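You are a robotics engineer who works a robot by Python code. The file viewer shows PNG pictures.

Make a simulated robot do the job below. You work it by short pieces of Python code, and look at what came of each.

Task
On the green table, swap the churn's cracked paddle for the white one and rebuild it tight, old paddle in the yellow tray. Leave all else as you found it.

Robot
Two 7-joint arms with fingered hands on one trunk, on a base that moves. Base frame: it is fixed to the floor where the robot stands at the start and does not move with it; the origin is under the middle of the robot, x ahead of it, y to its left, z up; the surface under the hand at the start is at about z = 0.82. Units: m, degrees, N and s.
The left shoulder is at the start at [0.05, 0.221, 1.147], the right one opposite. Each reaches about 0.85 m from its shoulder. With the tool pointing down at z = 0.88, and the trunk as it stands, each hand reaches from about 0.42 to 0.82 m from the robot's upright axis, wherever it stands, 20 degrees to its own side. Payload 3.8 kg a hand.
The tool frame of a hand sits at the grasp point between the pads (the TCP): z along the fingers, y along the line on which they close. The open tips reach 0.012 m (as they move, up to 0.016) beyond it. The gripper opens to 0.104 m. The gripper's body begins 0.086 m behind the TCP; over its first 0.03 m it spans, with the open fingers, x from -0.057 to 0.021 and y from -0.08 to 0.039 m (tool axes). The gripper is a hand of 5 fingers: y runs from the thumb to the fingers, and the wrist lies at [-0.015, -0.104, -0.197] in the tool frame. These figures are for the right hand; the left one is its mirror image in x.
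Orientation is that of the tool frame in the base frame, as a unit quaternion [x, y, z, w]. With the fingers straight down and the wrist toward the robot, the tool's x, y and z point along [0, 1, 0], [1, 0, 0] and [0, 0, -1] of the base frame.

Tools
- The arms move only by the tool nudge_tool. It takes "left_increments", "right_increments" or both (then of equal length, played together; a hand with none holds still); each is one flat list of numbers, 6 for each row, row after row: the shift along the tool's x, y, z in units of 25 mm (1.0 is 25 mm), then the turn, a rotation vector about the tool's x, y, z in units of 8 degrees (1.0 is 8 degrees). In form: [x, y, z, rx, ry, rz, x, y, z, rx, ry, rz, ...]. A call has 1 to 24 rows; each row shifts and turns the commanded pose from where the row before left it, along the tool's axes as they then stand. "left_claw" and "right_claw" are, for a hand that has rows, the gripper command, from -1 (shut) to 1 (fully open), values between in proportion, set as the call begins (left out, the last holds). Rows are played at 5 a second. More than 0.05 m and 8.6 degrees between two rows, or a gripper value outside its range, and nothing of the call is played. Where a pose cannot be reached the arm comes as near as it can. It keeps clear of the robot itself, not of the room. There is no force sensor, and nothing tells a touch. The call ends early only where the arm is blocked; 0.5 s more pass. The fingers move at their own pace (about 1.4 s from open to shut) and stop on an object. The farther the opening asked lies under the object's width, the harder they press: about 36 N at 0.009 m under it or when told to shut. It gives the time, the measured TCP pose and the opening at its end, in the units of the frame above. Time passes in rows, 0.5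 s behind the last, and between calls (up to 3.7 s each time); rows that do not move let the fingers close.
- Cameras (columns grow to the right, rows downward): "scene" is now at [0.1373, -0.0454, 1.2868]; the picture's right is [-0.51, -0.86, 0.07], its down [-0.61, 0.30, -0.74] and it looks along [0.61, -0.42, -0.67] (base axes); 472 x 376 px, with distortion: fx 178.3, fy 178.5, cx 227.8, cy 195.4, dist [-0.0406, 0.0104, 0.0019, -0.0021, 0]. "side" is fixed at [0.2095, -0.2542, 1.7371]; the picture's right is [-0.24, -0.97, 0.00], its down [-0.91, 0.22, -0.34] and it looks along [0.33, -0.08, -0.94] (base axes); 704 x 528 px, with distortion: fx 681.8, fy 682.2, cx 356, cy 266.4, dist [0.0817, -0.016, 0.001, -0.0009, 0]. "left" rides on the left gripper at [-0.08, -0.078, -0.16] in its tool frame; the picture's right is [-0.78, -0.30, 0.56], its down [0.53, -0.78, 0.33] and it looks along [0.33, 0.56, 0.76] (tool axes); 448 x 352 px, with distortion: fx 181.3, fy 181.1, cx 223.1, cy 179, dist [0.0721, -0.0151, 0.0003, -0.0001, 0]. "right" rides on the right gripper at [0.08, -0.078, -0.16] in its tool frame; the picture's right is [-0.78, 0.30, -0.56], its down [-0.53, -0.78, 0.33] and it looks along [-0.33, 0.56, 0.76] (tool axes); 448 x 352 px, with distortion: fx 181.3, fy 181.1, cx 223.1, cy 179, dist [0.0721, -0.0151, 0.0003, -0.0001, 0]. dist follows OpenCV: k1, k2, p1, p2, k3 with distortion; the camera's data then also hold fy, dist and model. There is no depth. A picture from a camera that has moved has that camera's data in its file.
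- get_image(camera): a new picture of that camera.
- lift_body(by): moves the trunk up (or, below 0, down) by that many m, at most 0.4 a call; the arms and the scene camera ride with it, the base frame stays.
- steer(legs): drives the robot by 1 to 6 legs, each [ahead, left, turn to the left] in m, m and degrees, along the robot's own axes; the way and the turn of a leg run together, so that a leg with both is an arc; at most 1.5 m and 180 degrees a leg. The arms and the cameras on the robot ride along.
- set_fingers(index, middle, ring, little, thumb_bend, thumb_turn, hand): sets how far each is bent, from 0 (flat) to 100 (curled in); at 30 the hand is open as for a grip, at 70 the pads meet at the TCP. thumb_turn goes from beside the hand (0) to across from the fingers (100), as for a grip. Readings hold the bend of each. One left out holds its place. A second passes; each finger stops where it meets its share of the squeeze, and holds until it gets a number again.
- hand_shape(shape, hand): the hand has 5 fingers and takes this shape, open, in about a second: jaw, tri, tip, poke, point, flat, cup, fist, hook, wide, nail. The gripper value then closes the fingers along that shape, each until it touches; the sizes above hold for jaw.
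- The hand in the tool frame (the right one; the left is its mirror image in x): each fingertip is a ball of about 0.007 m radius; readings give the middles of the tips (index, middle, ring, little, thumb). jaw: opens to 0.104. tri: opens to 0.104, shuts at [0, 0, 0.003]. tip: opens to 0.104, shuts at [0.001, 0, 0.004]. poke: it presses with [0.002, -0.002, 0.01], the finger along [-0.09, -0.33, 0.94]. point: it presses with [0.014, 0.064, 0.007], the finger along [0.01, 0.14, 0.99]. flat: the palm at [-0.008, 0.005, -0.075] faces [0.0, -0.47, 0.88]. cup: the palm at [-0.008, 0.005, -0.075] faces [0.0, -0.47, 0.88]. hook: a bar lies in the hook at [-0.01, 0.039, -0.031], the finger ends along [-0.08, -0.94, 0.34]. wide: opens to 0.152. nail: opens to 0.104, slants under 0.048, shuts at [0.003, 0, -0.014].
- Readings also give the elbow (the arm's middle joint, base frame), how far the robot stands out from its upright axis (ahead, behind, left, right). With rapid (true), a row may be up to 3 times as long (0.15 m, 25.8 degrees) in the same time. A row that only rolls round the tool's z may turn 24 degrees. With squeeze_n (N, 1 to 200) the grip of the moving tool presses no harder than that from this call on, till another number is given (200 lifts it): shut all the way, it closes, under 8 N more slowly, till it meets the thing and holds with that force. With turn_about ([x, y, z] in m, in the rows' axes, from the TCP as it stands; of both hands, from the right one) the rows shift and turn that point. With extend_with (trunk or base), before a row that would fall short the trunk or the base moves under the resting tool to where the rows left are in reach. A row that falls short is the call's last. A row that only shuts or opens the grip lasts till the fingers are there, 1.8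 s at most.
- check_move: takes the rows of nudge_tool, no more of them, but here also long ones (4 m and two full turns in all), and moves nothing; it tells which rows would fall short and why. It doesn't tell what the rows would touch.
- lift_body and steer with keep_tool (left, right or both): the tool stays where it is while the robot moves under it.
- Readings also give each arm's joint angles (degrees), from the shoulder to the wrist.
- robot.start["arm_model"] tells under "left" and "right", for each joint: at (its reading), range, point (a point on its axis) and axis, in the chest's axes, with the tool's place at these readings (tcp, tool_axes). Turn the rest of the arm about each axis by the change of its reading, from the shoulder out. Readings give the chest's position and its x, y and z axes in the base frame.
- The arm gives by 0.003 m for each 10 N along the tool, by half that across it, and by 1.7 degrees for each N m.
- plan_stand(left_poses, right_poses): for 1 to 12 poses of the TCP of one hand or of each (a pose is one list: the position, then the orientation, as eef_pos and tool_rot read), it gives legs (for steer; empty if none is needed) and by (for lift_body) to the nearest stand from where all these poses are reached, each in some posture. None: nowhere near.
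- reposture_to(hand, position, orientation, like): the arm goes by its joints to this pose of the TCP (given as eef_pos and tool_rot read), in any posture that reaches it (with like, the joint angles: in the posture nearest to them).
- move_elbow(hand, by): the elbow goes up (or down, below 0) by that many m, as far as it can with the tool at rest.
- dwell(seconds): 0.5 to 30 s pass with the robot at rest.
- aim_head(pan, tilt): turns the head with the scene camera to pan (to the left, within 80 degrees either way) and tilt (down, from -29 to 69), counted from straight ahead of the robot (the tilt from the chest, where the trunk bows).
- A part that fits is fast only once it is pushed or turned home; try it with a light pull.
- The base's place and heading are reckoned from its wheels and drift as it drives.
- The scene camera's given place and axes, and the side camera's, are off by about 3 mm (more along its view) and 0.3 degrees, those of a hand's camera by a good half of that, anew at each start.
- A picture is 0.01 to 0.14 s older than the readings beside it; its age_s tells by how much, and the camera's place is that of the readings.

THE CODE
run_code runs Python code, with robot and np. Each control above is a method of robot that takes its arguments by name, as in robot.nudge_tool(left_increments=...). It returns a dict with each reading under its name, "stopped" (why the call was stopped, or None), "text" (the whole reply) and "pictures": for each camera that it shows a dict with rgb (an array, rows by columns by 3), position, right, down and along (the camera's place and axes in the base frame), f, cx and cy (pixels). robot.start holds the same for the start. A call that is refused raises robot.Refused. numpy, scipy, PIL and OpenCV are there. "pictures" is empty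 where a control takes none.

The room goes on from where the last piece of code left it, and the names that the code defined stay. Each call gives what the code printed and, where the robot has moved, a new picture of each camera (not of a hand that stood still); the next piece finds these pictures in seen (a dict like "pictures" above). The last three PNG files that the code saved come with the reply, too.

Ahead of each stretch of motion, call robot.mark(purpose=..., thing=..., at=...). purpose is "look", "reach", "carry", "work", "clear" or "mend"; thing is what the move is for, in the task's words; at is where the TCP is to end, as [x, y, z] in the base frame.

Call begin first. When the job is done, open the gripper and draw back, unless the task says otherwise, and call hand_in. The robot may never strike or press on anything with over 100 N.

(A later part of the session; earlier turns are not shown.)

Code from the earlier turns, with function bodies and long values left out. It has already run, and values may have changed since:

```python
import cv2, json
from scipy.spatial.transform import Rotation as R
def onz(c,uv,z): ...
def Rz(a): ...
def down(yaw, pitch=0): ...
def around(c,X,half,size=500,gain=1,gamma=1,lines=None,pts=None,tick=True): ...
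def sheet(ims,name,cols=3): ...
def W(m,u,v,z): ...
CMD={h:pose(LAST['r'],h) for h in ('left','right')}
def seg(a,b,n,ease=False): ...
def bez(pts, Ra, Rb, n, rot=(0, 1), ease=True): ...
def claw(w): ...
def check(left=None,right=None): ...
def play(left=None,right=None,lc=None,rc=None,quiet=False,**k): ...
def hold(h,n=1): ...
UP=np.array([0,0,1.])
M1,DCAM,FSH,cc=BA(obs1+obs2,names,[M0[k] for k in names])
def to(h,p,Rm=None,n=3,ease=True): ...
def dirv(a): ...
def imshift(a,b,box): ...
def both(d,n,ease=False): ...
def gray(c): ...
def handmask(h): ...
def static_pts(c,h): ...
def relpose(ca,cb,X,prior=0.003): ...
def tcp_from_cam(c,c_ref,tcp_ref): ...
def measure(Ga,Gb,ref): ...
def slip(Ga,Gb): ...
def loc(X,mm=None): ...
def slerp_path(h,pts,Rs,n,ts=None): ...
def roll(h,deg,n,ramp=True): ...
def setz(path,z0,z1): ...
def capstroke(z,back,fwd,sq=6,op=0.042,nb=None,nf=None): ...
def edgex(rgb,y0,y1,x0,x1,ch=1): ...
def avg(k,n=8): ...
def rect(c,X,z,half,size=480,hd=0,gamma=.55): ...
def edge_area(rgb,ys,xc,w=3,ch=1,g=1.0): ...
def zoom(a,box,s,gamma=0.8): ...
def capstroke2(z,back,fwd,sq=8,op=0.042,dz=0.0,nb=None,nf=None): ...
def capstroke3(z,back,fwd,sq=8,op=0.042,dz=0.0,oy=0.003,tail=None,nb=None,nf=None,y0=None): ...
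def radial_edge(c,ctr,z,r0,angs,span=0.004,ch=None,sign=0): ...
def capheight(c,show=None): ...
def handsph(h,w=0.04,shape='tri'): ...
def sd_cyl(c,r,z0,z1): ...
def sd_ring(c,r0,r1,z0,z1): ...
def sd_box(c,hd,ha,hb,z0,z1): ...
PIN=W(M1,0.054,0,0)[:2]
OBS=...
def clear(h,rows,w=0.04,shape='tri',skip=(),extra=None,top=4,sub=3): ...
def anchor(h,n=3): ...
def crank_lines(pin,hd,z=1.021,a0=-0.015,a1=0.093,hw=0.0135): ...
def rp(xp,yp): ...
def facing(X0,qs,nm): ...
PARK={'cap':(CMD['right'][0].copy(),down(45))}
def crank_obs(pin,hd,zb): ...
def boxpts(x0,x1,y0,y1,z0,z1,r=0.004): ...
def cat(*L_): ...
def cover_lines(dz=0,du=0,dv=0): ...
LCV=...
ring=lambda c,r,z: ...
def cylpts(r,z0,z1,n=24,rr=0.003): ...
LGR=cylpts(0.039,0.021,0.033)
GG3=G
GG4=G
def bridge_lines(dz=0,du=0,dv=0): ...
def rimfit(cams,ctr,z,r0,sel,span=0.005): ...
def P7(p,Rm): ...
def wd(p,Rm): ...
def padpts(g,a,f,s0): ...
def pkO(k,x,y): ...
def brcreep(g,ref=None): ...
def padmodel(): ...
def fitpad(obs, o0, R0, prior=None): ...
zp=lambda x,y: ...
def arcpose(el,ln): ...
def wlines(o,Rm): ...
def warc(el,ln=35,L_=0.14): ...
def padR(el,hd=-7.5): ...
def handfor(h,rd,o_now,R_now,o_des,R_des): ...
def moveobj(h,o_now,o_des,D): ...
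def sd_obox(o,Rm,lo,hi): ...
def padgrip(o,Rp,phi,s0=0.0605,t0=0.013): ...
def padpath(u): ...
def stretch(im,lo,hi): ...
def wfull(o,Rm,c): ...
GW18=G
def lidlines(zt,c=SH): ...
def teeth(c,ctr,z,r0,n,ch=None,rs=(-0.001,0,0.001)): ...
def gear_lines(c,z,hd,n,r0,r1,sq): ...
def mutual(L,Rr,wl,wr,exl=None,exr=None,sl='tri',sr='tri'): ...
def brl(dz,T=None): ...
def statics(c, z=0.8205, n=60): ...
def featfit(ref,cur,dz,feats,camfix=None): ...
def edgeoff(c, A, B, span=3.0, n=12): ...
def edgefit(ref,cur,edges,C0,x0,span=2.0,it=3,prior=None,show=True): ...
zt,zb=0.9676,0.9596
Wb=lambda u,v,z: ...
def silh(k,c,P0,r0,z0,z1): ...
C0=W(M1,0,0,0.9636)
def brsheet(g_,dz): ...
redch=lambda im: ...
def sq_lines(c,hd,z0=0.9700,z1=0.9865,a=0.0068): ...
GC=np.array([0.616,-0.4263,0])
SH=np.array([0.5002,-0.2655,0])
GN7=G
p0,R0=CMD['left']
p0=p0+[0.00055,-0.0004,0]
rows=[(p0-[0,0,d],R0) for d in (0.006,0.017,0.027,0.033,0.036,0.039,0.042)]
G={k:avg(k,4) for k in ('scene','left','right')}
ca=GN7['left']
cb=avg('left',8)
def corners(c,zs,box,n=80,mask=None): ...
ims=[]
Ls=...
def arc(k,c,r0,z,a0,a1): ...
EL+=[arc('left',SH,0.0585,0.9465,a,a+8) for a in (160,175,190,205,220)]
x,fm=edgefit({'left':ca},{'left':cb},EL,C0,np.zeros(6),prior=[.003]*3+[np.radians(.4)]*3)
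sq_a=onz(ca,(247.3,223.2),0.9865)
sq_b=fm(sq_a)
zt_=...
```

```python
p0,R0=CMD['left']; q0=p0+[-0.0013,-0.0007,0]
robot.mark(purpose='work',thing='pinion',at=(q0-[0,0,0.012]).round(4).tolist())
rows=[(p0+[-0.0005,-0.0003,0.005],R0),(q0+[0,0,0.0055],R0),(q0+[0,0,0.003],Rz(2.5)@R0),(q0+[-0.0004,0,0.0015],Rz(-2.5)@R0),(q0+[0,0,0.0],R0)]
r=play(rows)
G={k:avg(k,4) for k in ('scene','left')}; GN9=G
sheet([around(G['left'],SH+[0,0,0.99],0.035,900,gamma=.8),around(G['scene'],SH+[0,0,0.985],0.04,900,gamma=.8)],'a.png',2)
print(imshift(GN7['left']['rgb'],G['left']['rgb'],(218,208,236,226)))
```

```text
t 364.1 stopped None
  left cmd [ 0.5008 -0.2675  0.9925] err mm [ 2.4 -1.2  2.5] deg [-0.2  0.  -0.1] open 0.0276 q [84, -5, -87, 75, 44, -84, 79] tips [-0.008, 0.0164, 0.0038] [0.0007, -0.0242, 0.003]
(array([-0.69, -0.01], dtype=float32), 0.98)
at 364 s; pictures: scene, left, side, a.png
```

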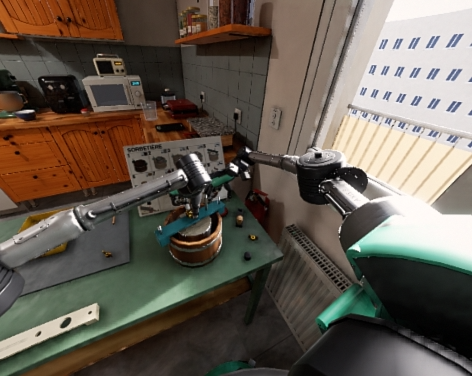

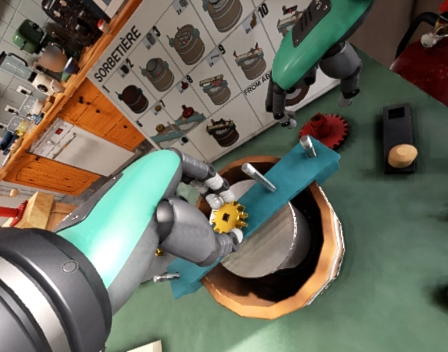

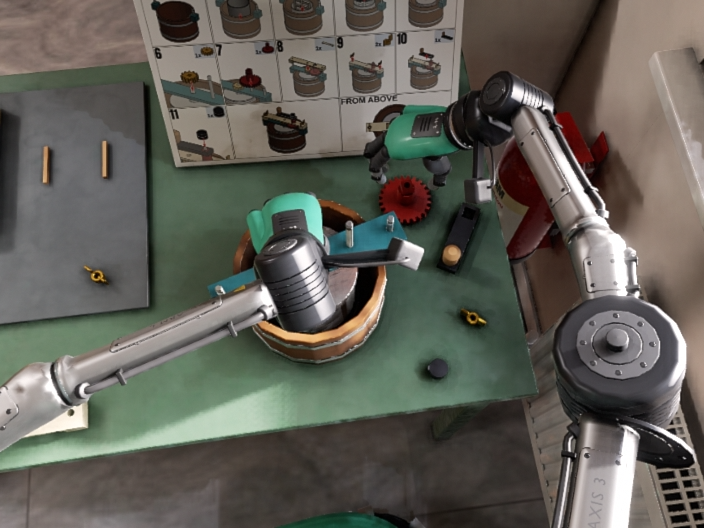

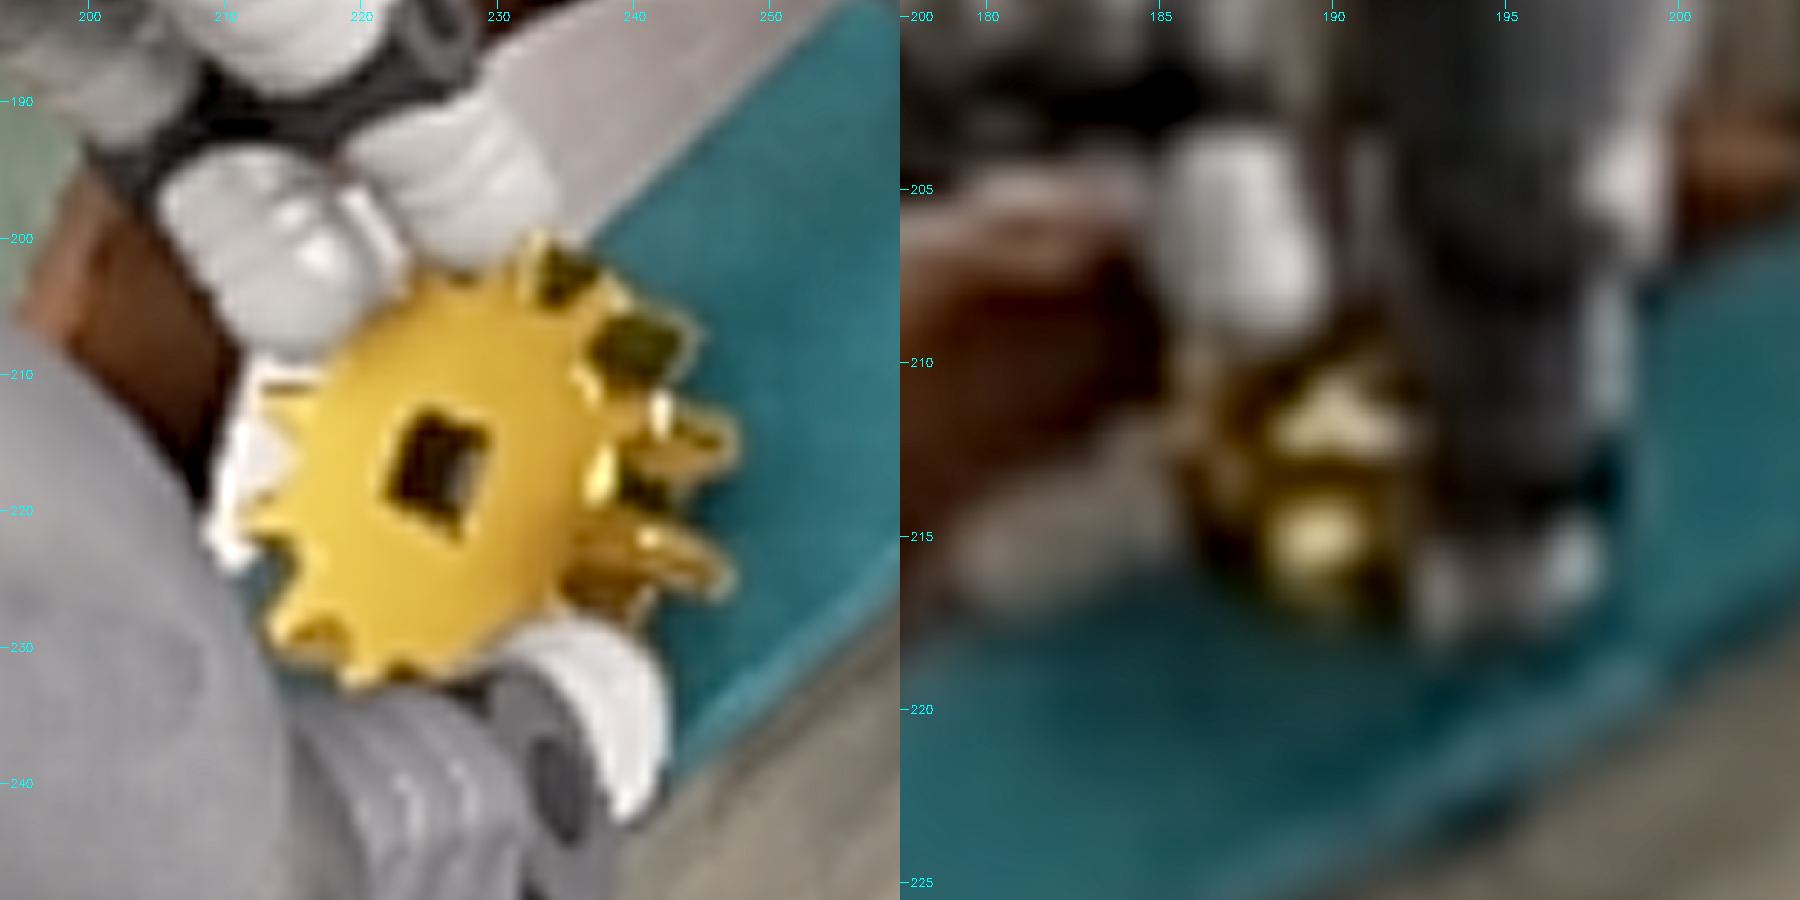

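```python
p0,R0=CMD['left']
r=play([(p0-[0,0,d],R0) for d in (0.003,0.007,0.011,0.0145)])
G={k:avg(k,4) for k in ('scene','left')}; GN10=G
sheet([around(G['left'],SH+[0,0,0.98],0.035,700,gamma=.8),around(G['scene'],SH+[0,0,0.975],0.04,700,gamma=.8),around(GG4['left'],SH+[0,0,0.98],0.035,700,gamma=.8),around(GG4['scene'],SH+[0,0,0.975],0.04,700,gamma=.8)],'a.png',2)
print(imshift(GN7['left']['rgb'],G['left']['rgb'],(208,205,222,232)))
```

```text
t 365.2 stopped None
  left cmd [ 0.5008 -0.2675  0.978 ] err mm [2.4 0.3 3.8] deg [-0.2 -0.1 -0.2] open 0.0274 q [83, -5, -87, 75, 43, -82, 79] tips [-0.008, 0.0164, 0.0038] [0.0007, -0.0242, 0.003]
Traceback (most recent call last):
  File "code212", line 5, in <module>
    sheet([around(G['left'],SH+[0,0,0.98],0.035,700,gamma=.8),around(G['scene'],SH+[0,0,0.975],0.04,700,gamma=.8),around(GG4['left'],SH+[0,0,0.98],0.035,700,gamma=.8),around(GG4['scene'],SH+[0,0,0.975],0.04,700,gamma=.8)],'a.png',2)
                                                                                                                                                                              ~~~^^^^^^^^^
KeyError: 'scene'
at 365 s; pictures: scene, left, side
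```

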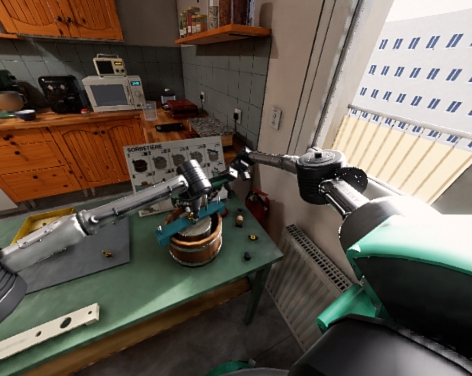

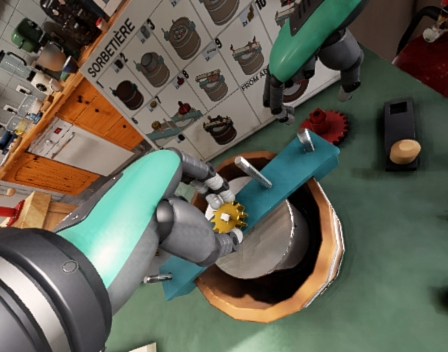

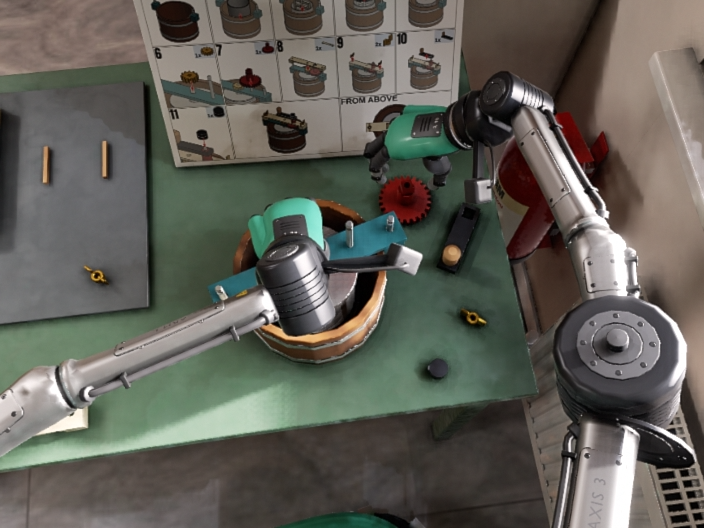

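```python
sheet([around(g_['left'],SH+[0,0,0.98],0.03,600,gamma=.8) for g_ in (G,GG3,GG4)],'a.png',3)
print([g_['left']['position'].round(4) for g_ in (G,GG3,GG4)])
print(PARK['cover'], LCV[0].min(0),LCV[0].max(0))
```

```text
[array([ 0.4212, -0.3448,  1.1414]), array([ 0.4213, -0.344 ,  1.1552]), array([ 0.419 , -0.3434,  1.1397])]
(array([0.4329, 0.1791, 0.843 ]), array([[ 0.06975647,  0.99756405,  0.        ],
       [ 0.99756405, -0.06975647,  0.        ],
       [ 0.        ,  0.        , -1.        ]])) [-0.12   -0.0176  0.004 ] [0.116  0.0124 0.0194]
at 365 s; pictures: a.png
```

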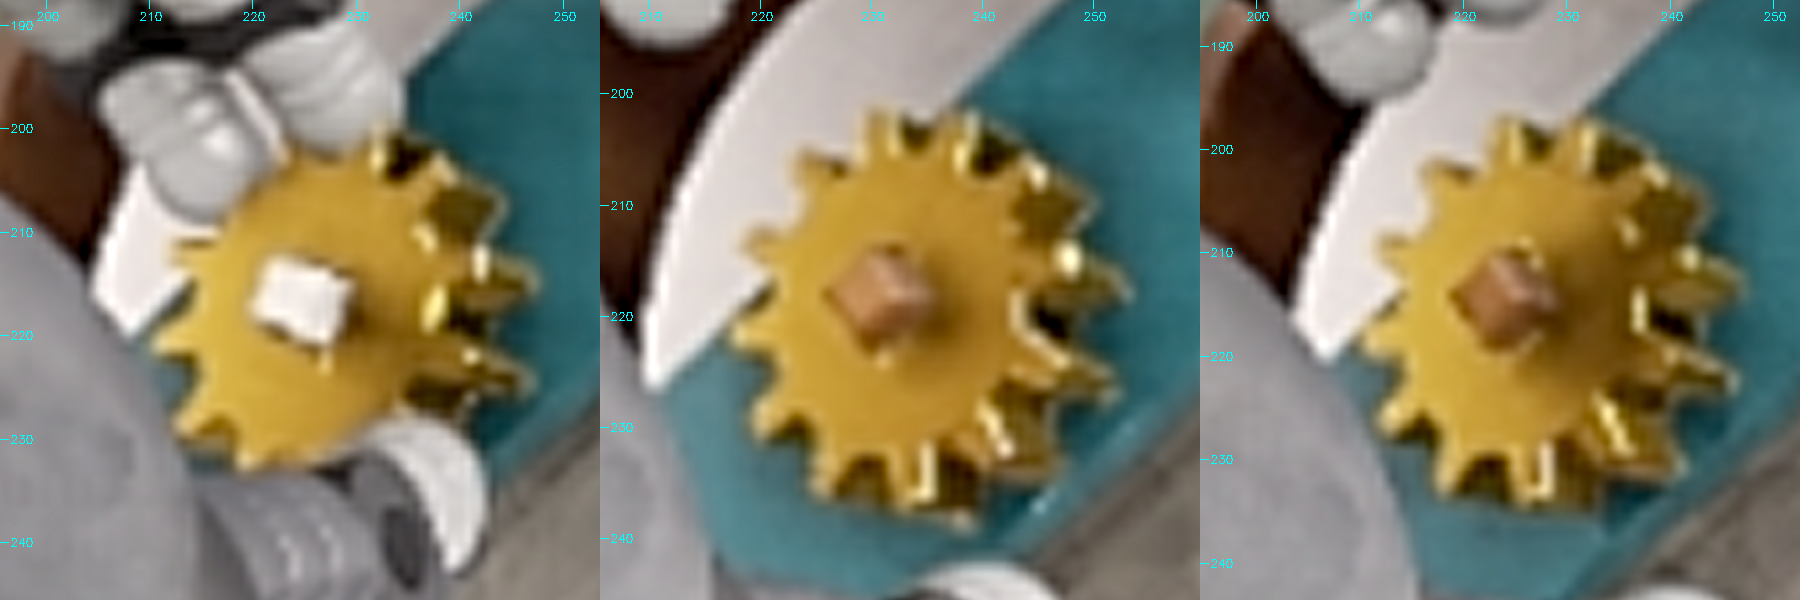

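```python
tr=GC+[0.0003,-0.0006,0.8527]
robot.mark(purpose='reach',thing='red gear',at=tr.round(4).tolist())
r=play(hold('left'),to('right',tr,None,4),lc=claw(0.06))
r=play(None,hold('right'),rc=-1,squeeze_n=15)
r=play(None,hold('right'))
print(r['right_fingertips'])
G={k:avg(k,6) for k in ('side','left','right')}; GP1=G
pc=onz(G['left'],(226.3,216.7),0.9807)
ph=teeth(G['left'],SH,0.9807,0.0185,12); print(ph)
CV=np.array([0.430,0.179,0.843])
sheet([around(G['left'],SH+[0,0,0.98],0.03,700,gamma=.8,lines=gear_lines(SH,0.9807,ph[0],12,0.016,0.021,0.0001)),around(G['right'],GC+[0,0,0.85],0.05,700,gamma=.6,lines=gear_lines(GC,0.833,7.3,24,0.034,0.039,0.0001)+gear_lines(GC,0.874,-0.2,1,0,0.0001,0.017)),
 around(GW18['side'],CV+[0,-0.07,0],0.07,700,gamma=.9),around(GW18['scene'],CV,0.15,700,gamma=.9)],'a.png',2)
```

```text
t 366.5 stopped None
  left cmd [ 0.5008 -0.2675  0.978 ] err mm [0.6 1.1 1.7] deg [-0.1 -0.1 -0.1] open 0.0582 q [83, -5, -88, 75, 43, -82, 79] tips [-0.0087, 0.0393, 0.0035] [0.0001, -0.0379, 0.0036]
  right cmd [ 0.6163 -0.4269  0.8527] err mm [-0.9  0.9 -0.4] deg [-0.2 -0.3 -0. ] open 0.056 q [77, 35, -97, 29, 138, -61, -85] tips [0.0094, 0.0348, 0.0032] [0.0, -0.0361, 0.0027]
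t 368.8 stopped None
  right cmd [ 0.6163 -0.4269  0.8527] err mm [-1.   0.7 -0.6] deg [-0.2 -0.3 -0. ] open 0.0157 q [77, 35, -97, 29, 138, -61, -85] tips [0.0095, 0.0121, 0.0035] [-0.0001, -0.0175, 0.0026]
t 369.1 stopped None
  right cmd [ 0.6163 -0.4269  0.8527] err mm [-1.1  1.  -0.4] deg [-0.1 -0.3 -0. ] open 0.0145 q [77, 35, -97, 29, 138, -61, -85] tips [0.0095, 0.0121, 0.0035] [-0.0001, -0.0175, 0.0026]
[[0.0095, 0.0121, 0.0035], [-0.009, 0.0119, 0.0041], [-0.0249, -0.0074, -0.0627], [-0.0356, -0.0085, -0.0683], [-0.0001, -0.0175, 0.0026]]
(np.float64(12.660669689218464), np.float64(0.13327950664243937))
at 369 s; pictures: scene, right, left, side, a.png
```

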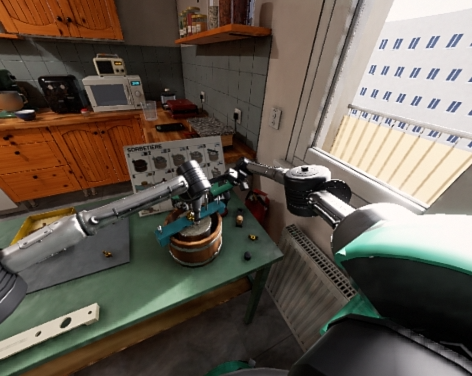

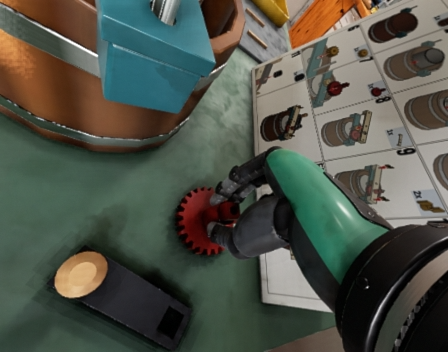

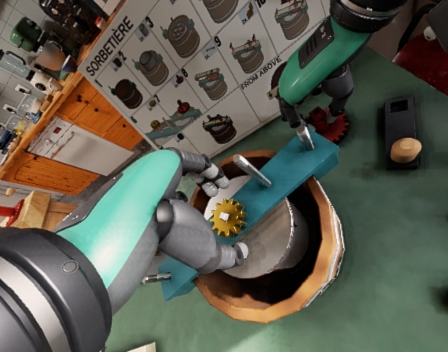

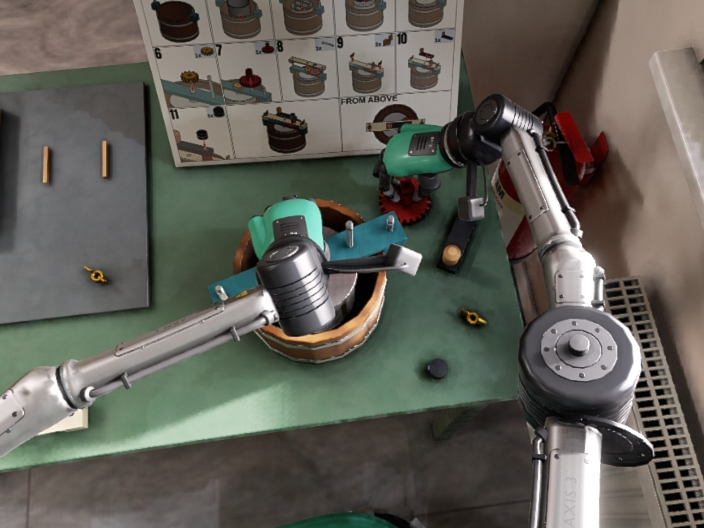

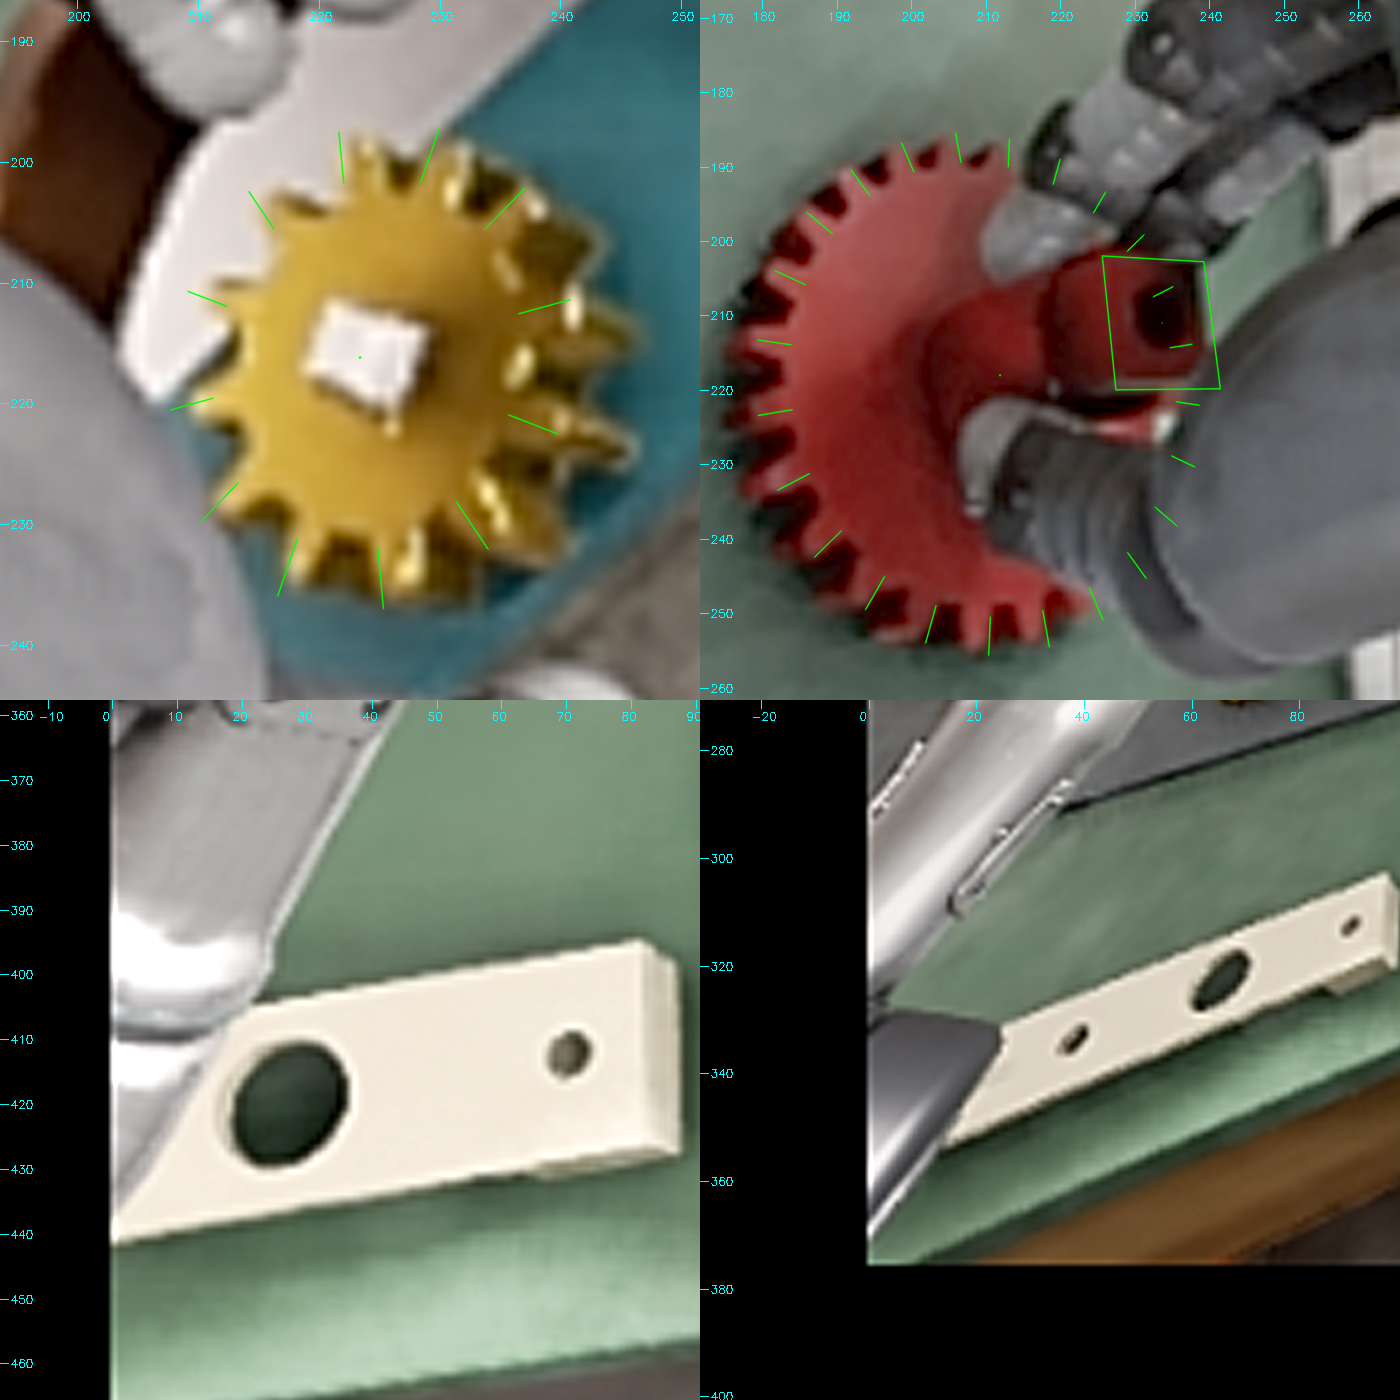

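```python
CMD['left']=(CMD['left'][0]+np.array([1.0,0,1.8])/1000,CMD['left'][1])
for k in ('gearP','hubP'): OBS.pop(k,None)
OBS['pinion']=sd_cyl(SH,0.021,0.968,0.9807)
pl,Rl0=CMD['left']; RC=down(-4); tl=np.array([0.4329,0.1791,0.868])
Lr=[(pl+[0,0,0.008],Rl0),(pl+[0,0,0.03],Rl0)]+bez([pl+[0,0,0.03],pl+[0,0,0.12],[0.47,-0.1,1.1],[tl[0],tl[1],1.0],tl],Rl0,RC,17,ease=False)
Lr=Lr[:-3]+seg(Lr[-4],Lr[-1],4,ease=True)
pr,Rr0=CMD['right']; RG2=Rz(9.1)@Rr0
gc=onz(G['right'],(234.0,210.3),0.8755); print(gc)
offG=Rz(9.1)@(pr-np.r_[GC[:2]+[-0.0007,0.0004],0.8205]); print(offG)
PN2=np.array([PIN[0],PIN[1]-0.0005,0]); tr=PN2+[0,0,1.041]+offG
Rr=hold('right',2)+bez([pr,pr+[0,0,0.17],[0.60,-0.41,1.13],[tr[0]+0.01,tr[1]-0.01,1.12],tr],Rr0,RG2,18,rot=(0.2,0.9))
check(Lr,Rr); clear('left',Lr,0.06,'tri',skip=('bridge','pinion')); clear('right',Rr[3:],0.02,'tri',extra=LGR); mutual(Lr,Rr,0.06,0.02,None,LGR)
```

```text
[ 0.61547216 -0.4260558   0.8755    ]
[ 0.00114557 -0.00082926  0.0322    ]
{'left_increments': (20, np.float64(43.0), np.float64(0.1)), 'right_increments': (20, np.float64(30.1), np.float64(0.7))}
every row is in reach
left fingertips at the last pose, as now bent (base frame): [[0.47, 0.167, 0.862], [0.471, 0.185, 0.862], [0.428, 0.204, 0.921], [0.428, 0.215, 0.928], [0.396, 0.181, 0.863]]
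right fingertips at the last pose, as now bent (base frame): [[0.506, -0.304, 1.069], [0.523, -0.31, 1.07], [0.532, -0.333, 1.136], [0.542, -0.338, 1.142], [0.505, -0.335, 1.071]]
left clear: [('coverP', 17, 'thumb', 19.0), ('shaft', 21, 'thumb', 0.0), ('boss', 28, 'thumb', 0.0), ('lid', 30, 'finger', 0.0)]
right clear: [('pin', 15, 'LOAD', 16.0), ('bridge', 35, 'LOAD', 3.7), ('lugR', 37, 'LOAD', 3.3), ('studR', 42, 'LOAD', 16.0)]
mutual mm [132, 139, 141, 146, 155, 163, 173, 190, 212, 240, 270, 294, 313, 330, 347, 363, 363, 370, 381, 388]
at 369 s; pictures: scene, side
```

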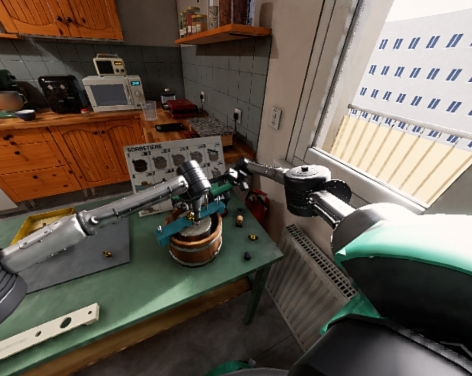

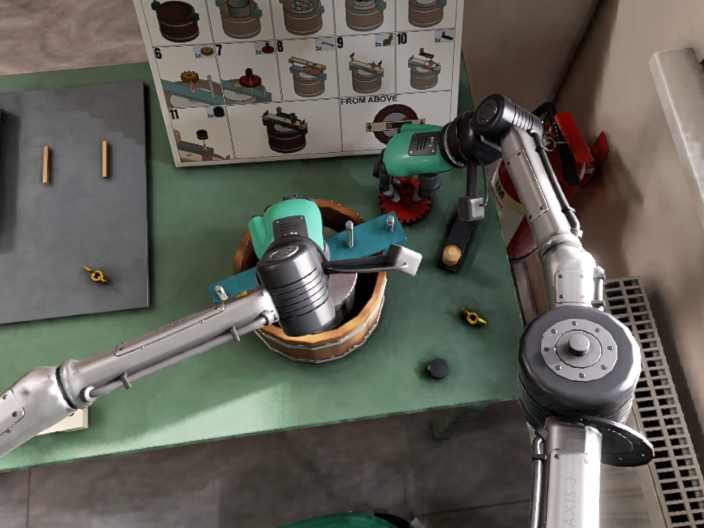

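```python
robot.mark(purpose='carry',thing='red gear',at=[0.511,-0.32,1.0])
r=play(Lr,Rr,lc=claw(0.062))
G={k:avg(k,6) for k in ('side','scene','left','right')}; GP2=G
zb_=1.041
def gl(c,zb,hd): return gear_lines(c,zb+0.0125,hd+7.5,24,0.034,0.039,0.0001)+gear_lines(c,zb+0.054,hd,1,0,0.0001,0.017)+[(ring(c,0.004,zb+0.054),(255,255,0)),(ring(PIN,0.0037,1.031),(0,255,255))]
sheet([around(G[k],PN2+[0,0,1.05],0.055,900,gamma=.6,lines=gl(PN2,zb_,8.9)) for k in ('side','scene','right')]+[around(GP1['side'],PN2+[0,0,1.02],0.02,900,gamma=.8,lines=[ring(PN2,0.0037,1.031),ring(PN2,0.0037,0.9676)])],'a.png',2)
```

```text
t 373.6 stopped None
  left cmd [0.4329 0.1791 0.868 ] err mm [-0.9 -1.8 -1.3] deg [-0.3 -0.2  0. ] open 0.0617 q [64, 79, -89, 122, 34, -46, 63] tips [-0.0093, 0.0369, 0.0037] [-0.0002, -0.0385, 0.0022]
  right cmd [ 0.5116 -0.3199  1.0732] err mm [-1.6  0.8 -0.8] deg [-0.1  0.  -0.2] open 0.0145 q [107, 61, -101, 91, 123, -63, -48] tips [0.0095, 0.0121, 0.0035] [0.0005, -0.0168, 0.0025]
at 374 s; pictures: scene, right, left, side, a.png
```

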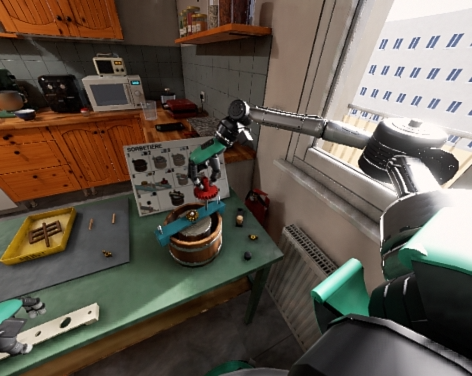

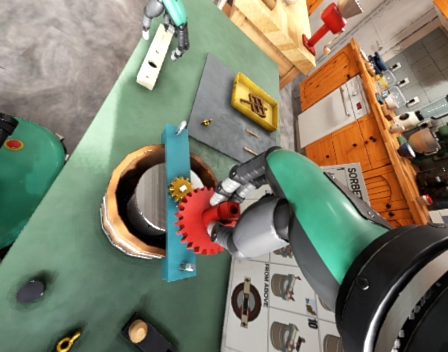

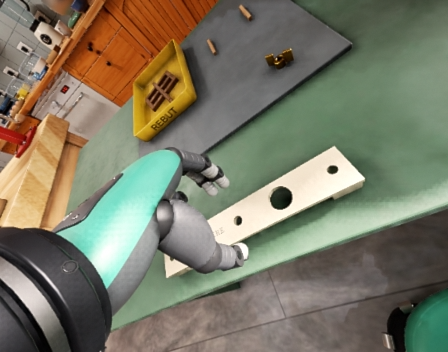

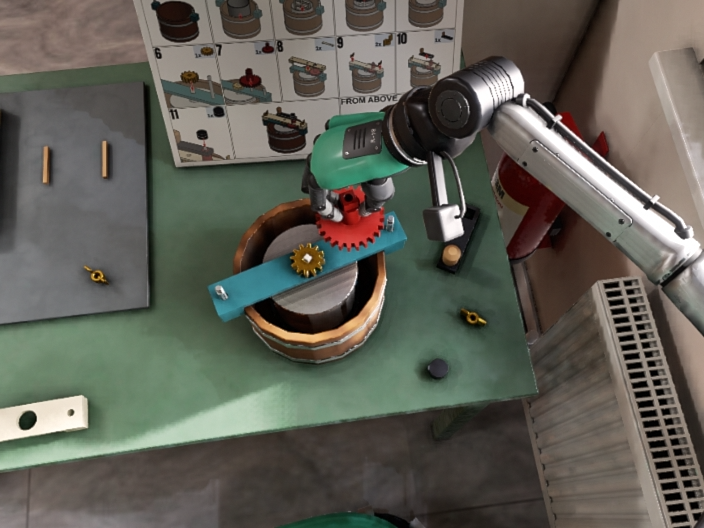

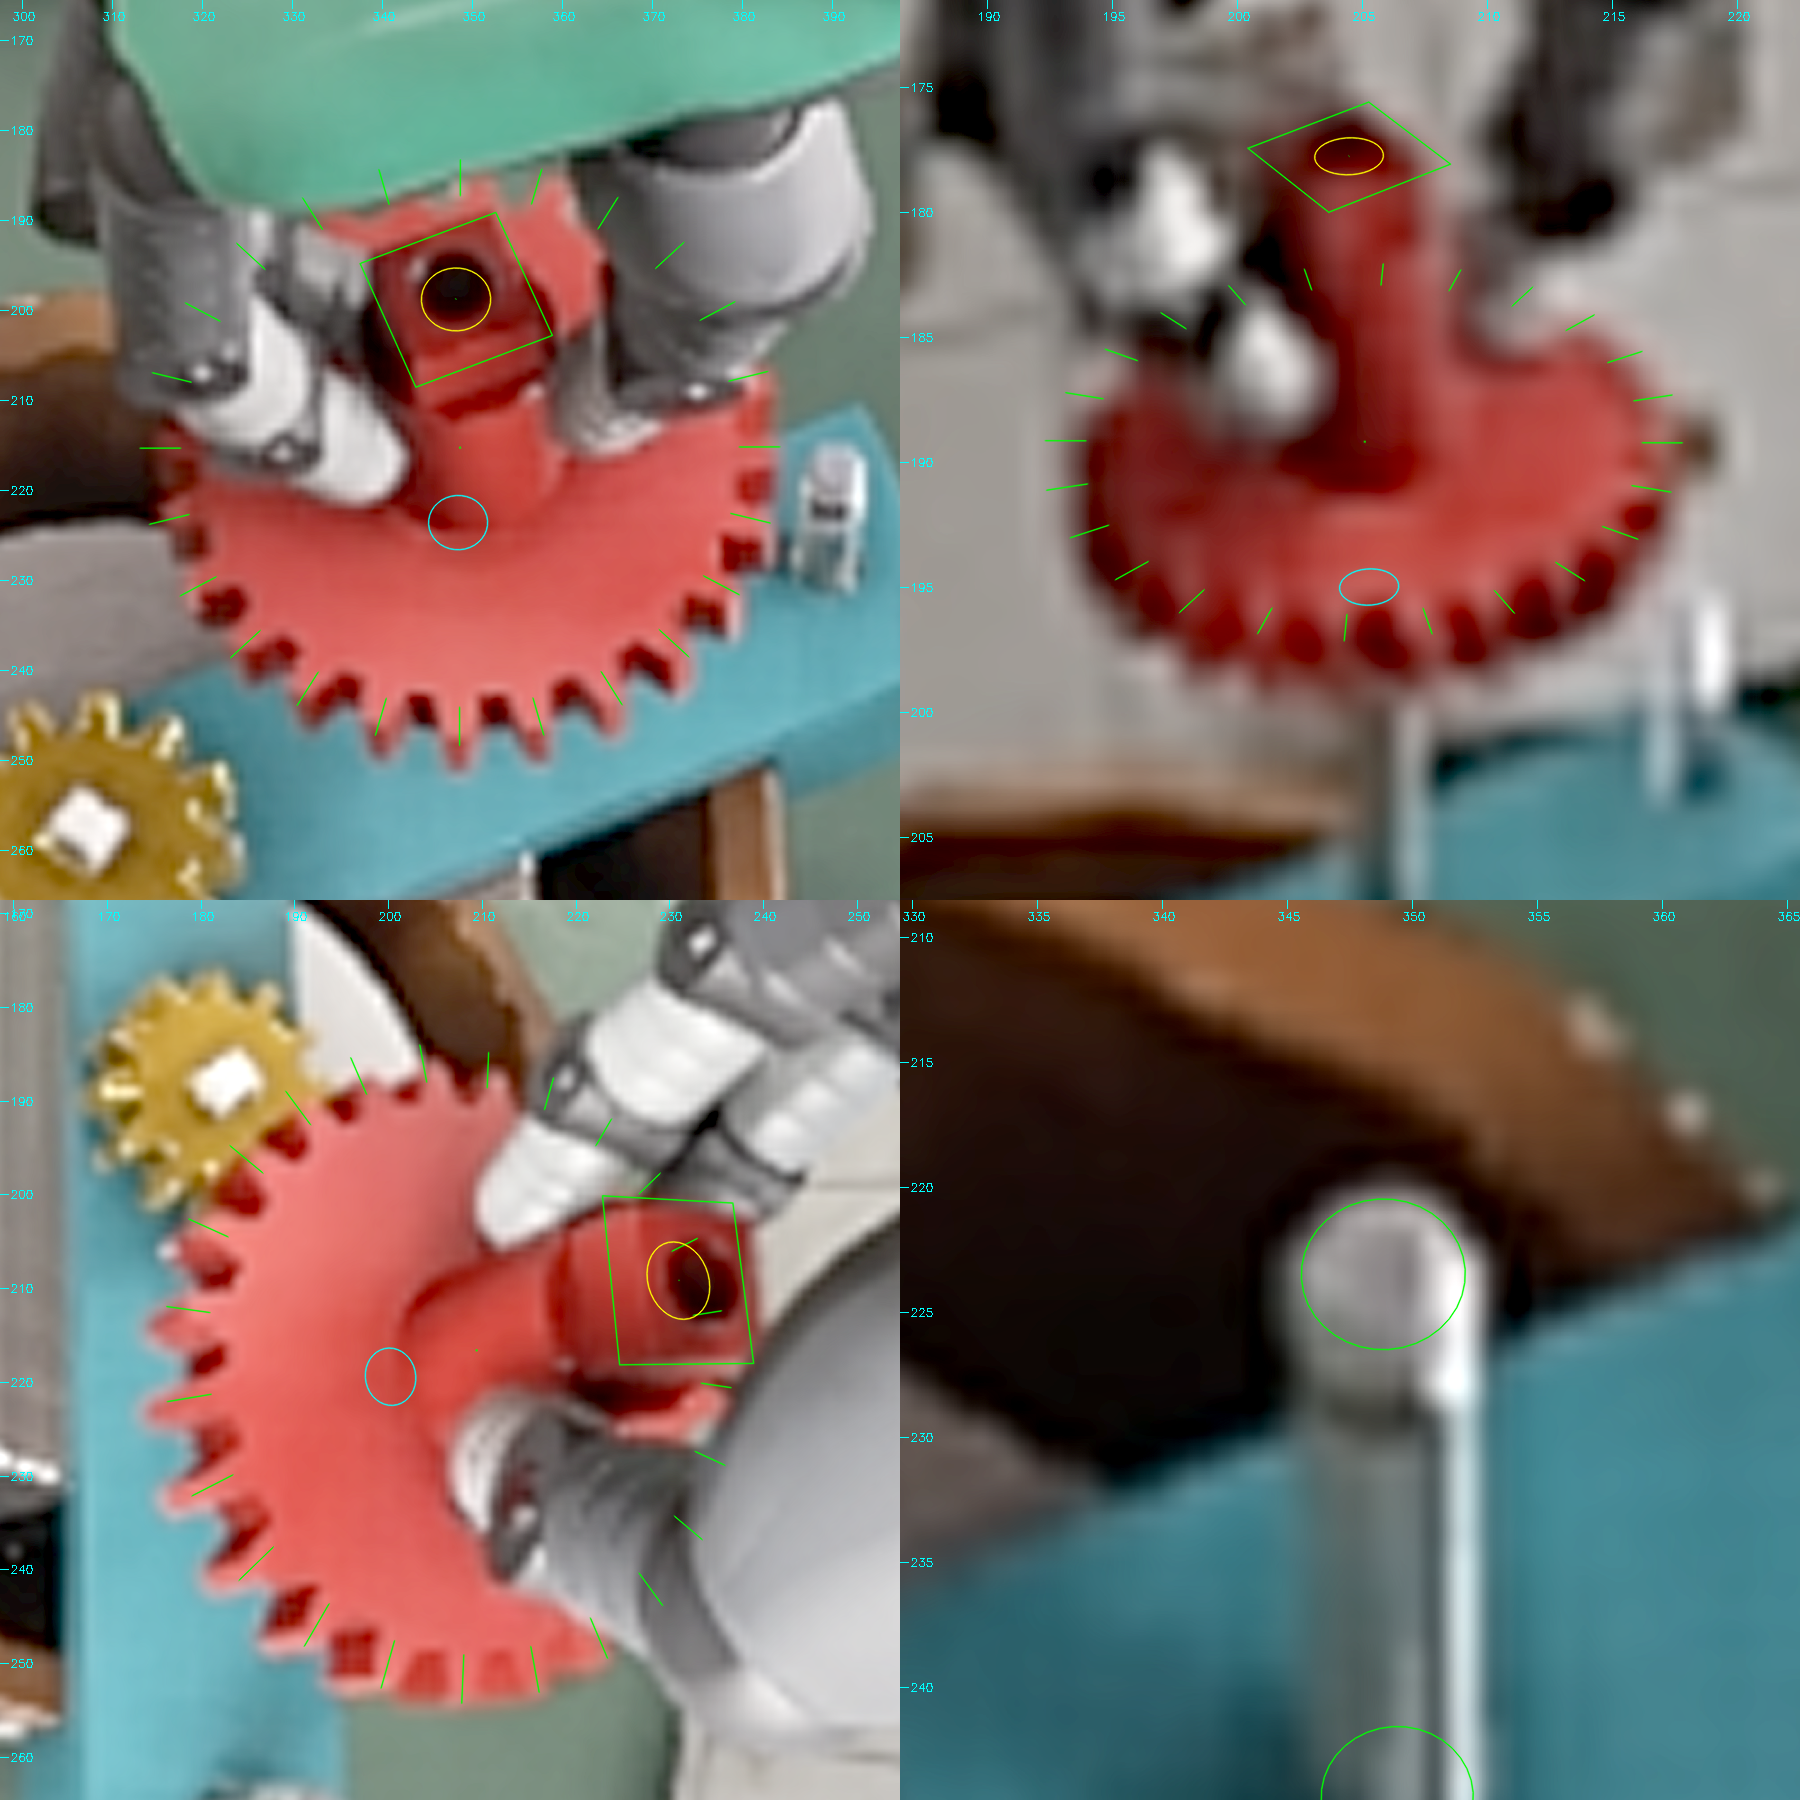

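```python
axn=np.array([0.001,0.00065,0.044]); axn/=np.linalg.norm(axn); D=R.from_rotvec(np.cross(axn,UP)*0.8).as_matrix()
bot=PN2+[-0.00025,-0.0008,1.041]
pe,Re=moveobj('right',bot,PN2+[0.0002,0,1.0345],D)
rows=seg(CMD['right'],(pe,Re),2,ease=True)+[(pe-[0,0,d],Re) for d in (0.002,0.005,0.008)]
r=play(None,rows)
G={k:avg(k,4) for k in ('side','scene','right')}; GP3=G
def gl(c,zb,hd): return gear_lines(c,zb+0.011,hd+7.5,24,0.033,0.038,0.0001)+[(ring(c,0.004,zb+0.055),(255,255,0))]
sheet([around(G[k],PN2+[0,0,1.045],0.055,640,gamma=.6,lines=gl(PN2,1.0265,8.9)) for k in ('side','scene','right')],'a.png',3)
print(imshift(GP2['right']['rgb'],G['right']['rgb'],(215,198,240,222)))
```

```text
t 374.9 stopped None
  right cmd [ 0.5115 -0.3195  1.0587] err mm [ 0.   0.2 -0.1] deg [-0.   0.1 -0.2] open 0.0145 q [105, 62, -101, 92, 122, -61, -49] tips [0.0095, 0.0121, 0.0035] [0.0005, -0.0168, 0.0025]
(array([0.3 , 0.08], dtype=float32), 0.986)
at 375 s; pictures: scene, right, side, a.png
```

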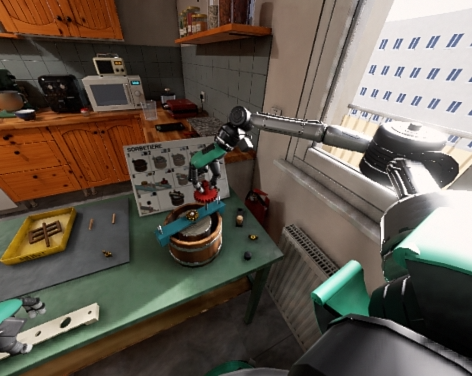

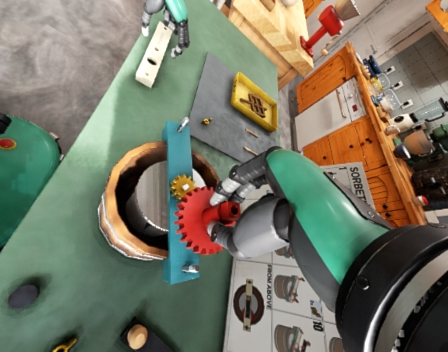

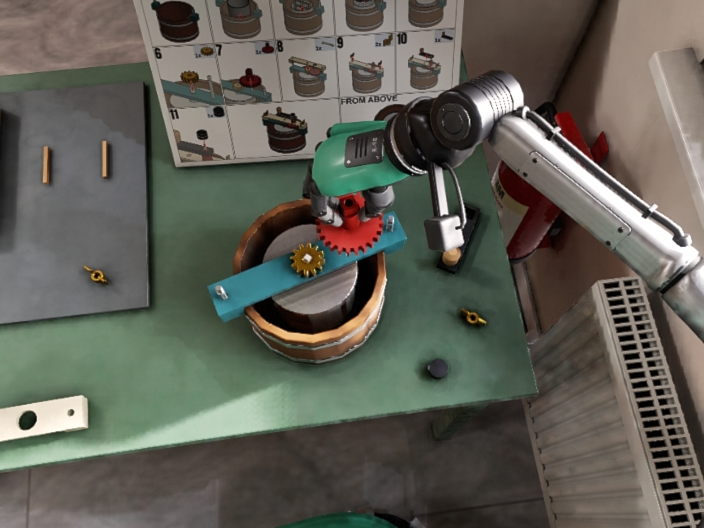

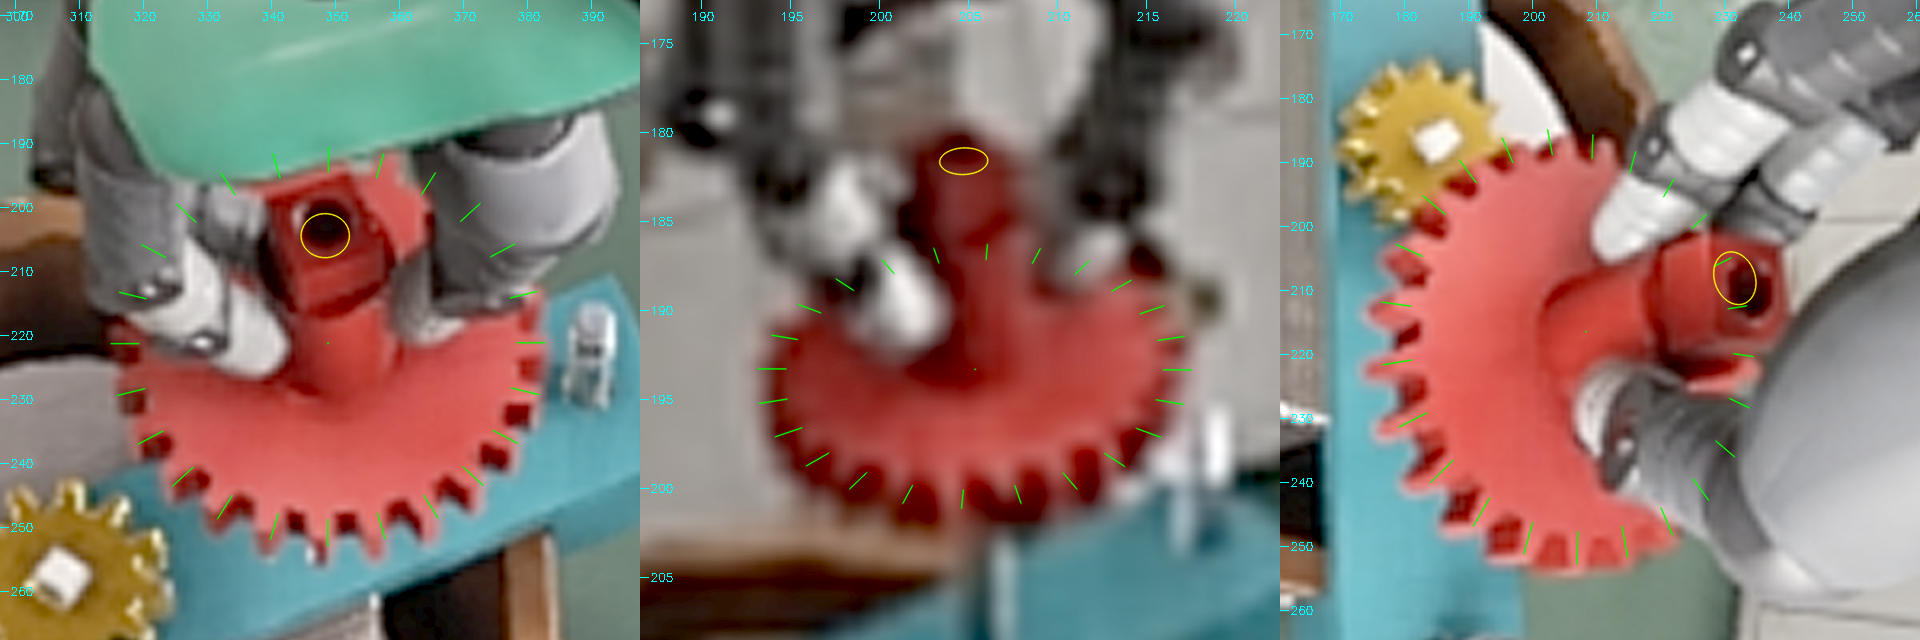

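```python
p0,R0=CMD['right']
rows=[(p0-[0,0,d],R0) for d in (0.004,0.011,0.020,0.029,0.037,0.042)]
r=play(None,rows)
G={k:avg(k,6) for k in ('side','scene','right')}; GP4=G
ph=teeth(GP2['side'],SH,0.9807,0.0185,12); print('pinion',ph)
Ls=gl(PN2,0.9845,8.9)+gear_lines(SH,0.9807,ph[0],12,0.016,0.021,0.0001)
sheet([around(G[k],W(M1,0.03,0,0.99),0.05,950,gamma=.6,lines=Ls) for k in ('side','right')]+[around(G[k],W(M1,0.02,0,0.985),0.025,950,gamma=.6) for k in ('side','right')],'a.png',2)
```

```text
t 376.5 stopped None
  right cmd [ 0.5115 -0.3195  1.0167] err mm [-0.8  0.7  1.4] deg [-0.1  0.1 -0.2] open 0.0145 q [102, 62, -104, 93, 122, -56, -51] tips [0.0095, 0.0121, 0.0035] [0.0005, -0.0168, 0.0025]
pinion (np.float64(11.524313585079275), np.float64(0.2516045432931509))
at 376 s; pictures: scene, right, side, a.png
```

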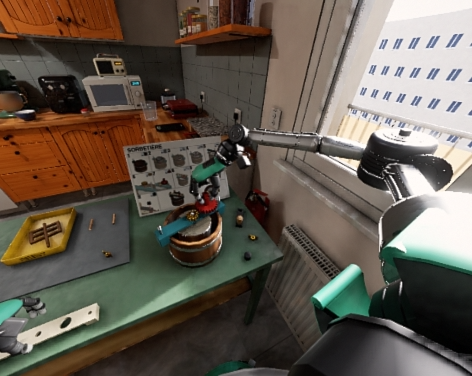

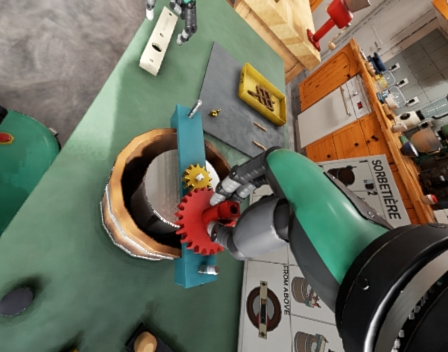

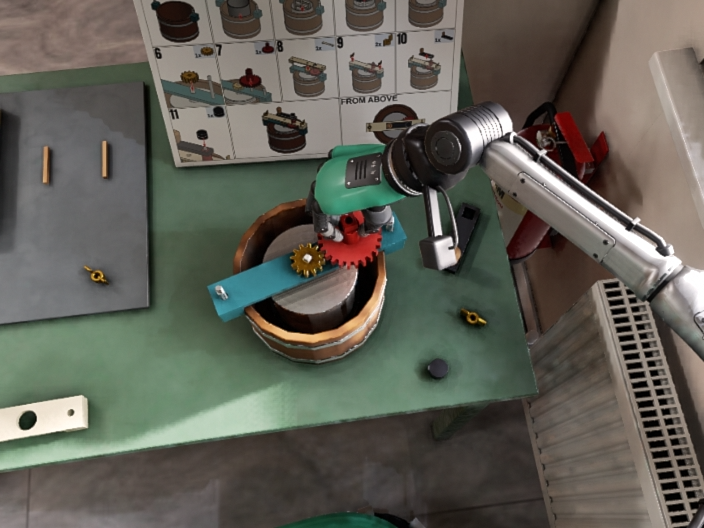

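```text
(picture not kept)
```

```python
pe,Re=moveobj('right',PN2+[0,0,1],PN2+[0,0,0.998],Rz(2.0))
rows=[(pe-[0,0,d],Re) for d in (0,0.003,0.006,0.010)]
r=play(None,rows)
G={k:avg(k,4) for k in ('side','right')}; GP5=G
Ls=gl(PN2,0.9725,9.4)+gear_lines(SH,0.9807,ph[0],12,0.016,0.021,0.0001)
sheet([around(G[k],W(M1,0.03,0,0.985),0.05,800,gamma=.6,lines=Ls) for k in ('side','right')],'a.png',2)
```

```text
t 377.7 stopped None
  right cmd [ 0.5115 -0.3194  1.0047] err mm [0.1 0.7 0.6] deg [-0.3  0.1 -0.2] open 0.0136 q [100, 61, -103, 91, 123, -56, -55] tips [0.0095, 0.0121, 0.0035] [-0.0006, -0.0171, 0.0028]
at 378 s; pictures: scene, right, side, a.png
```

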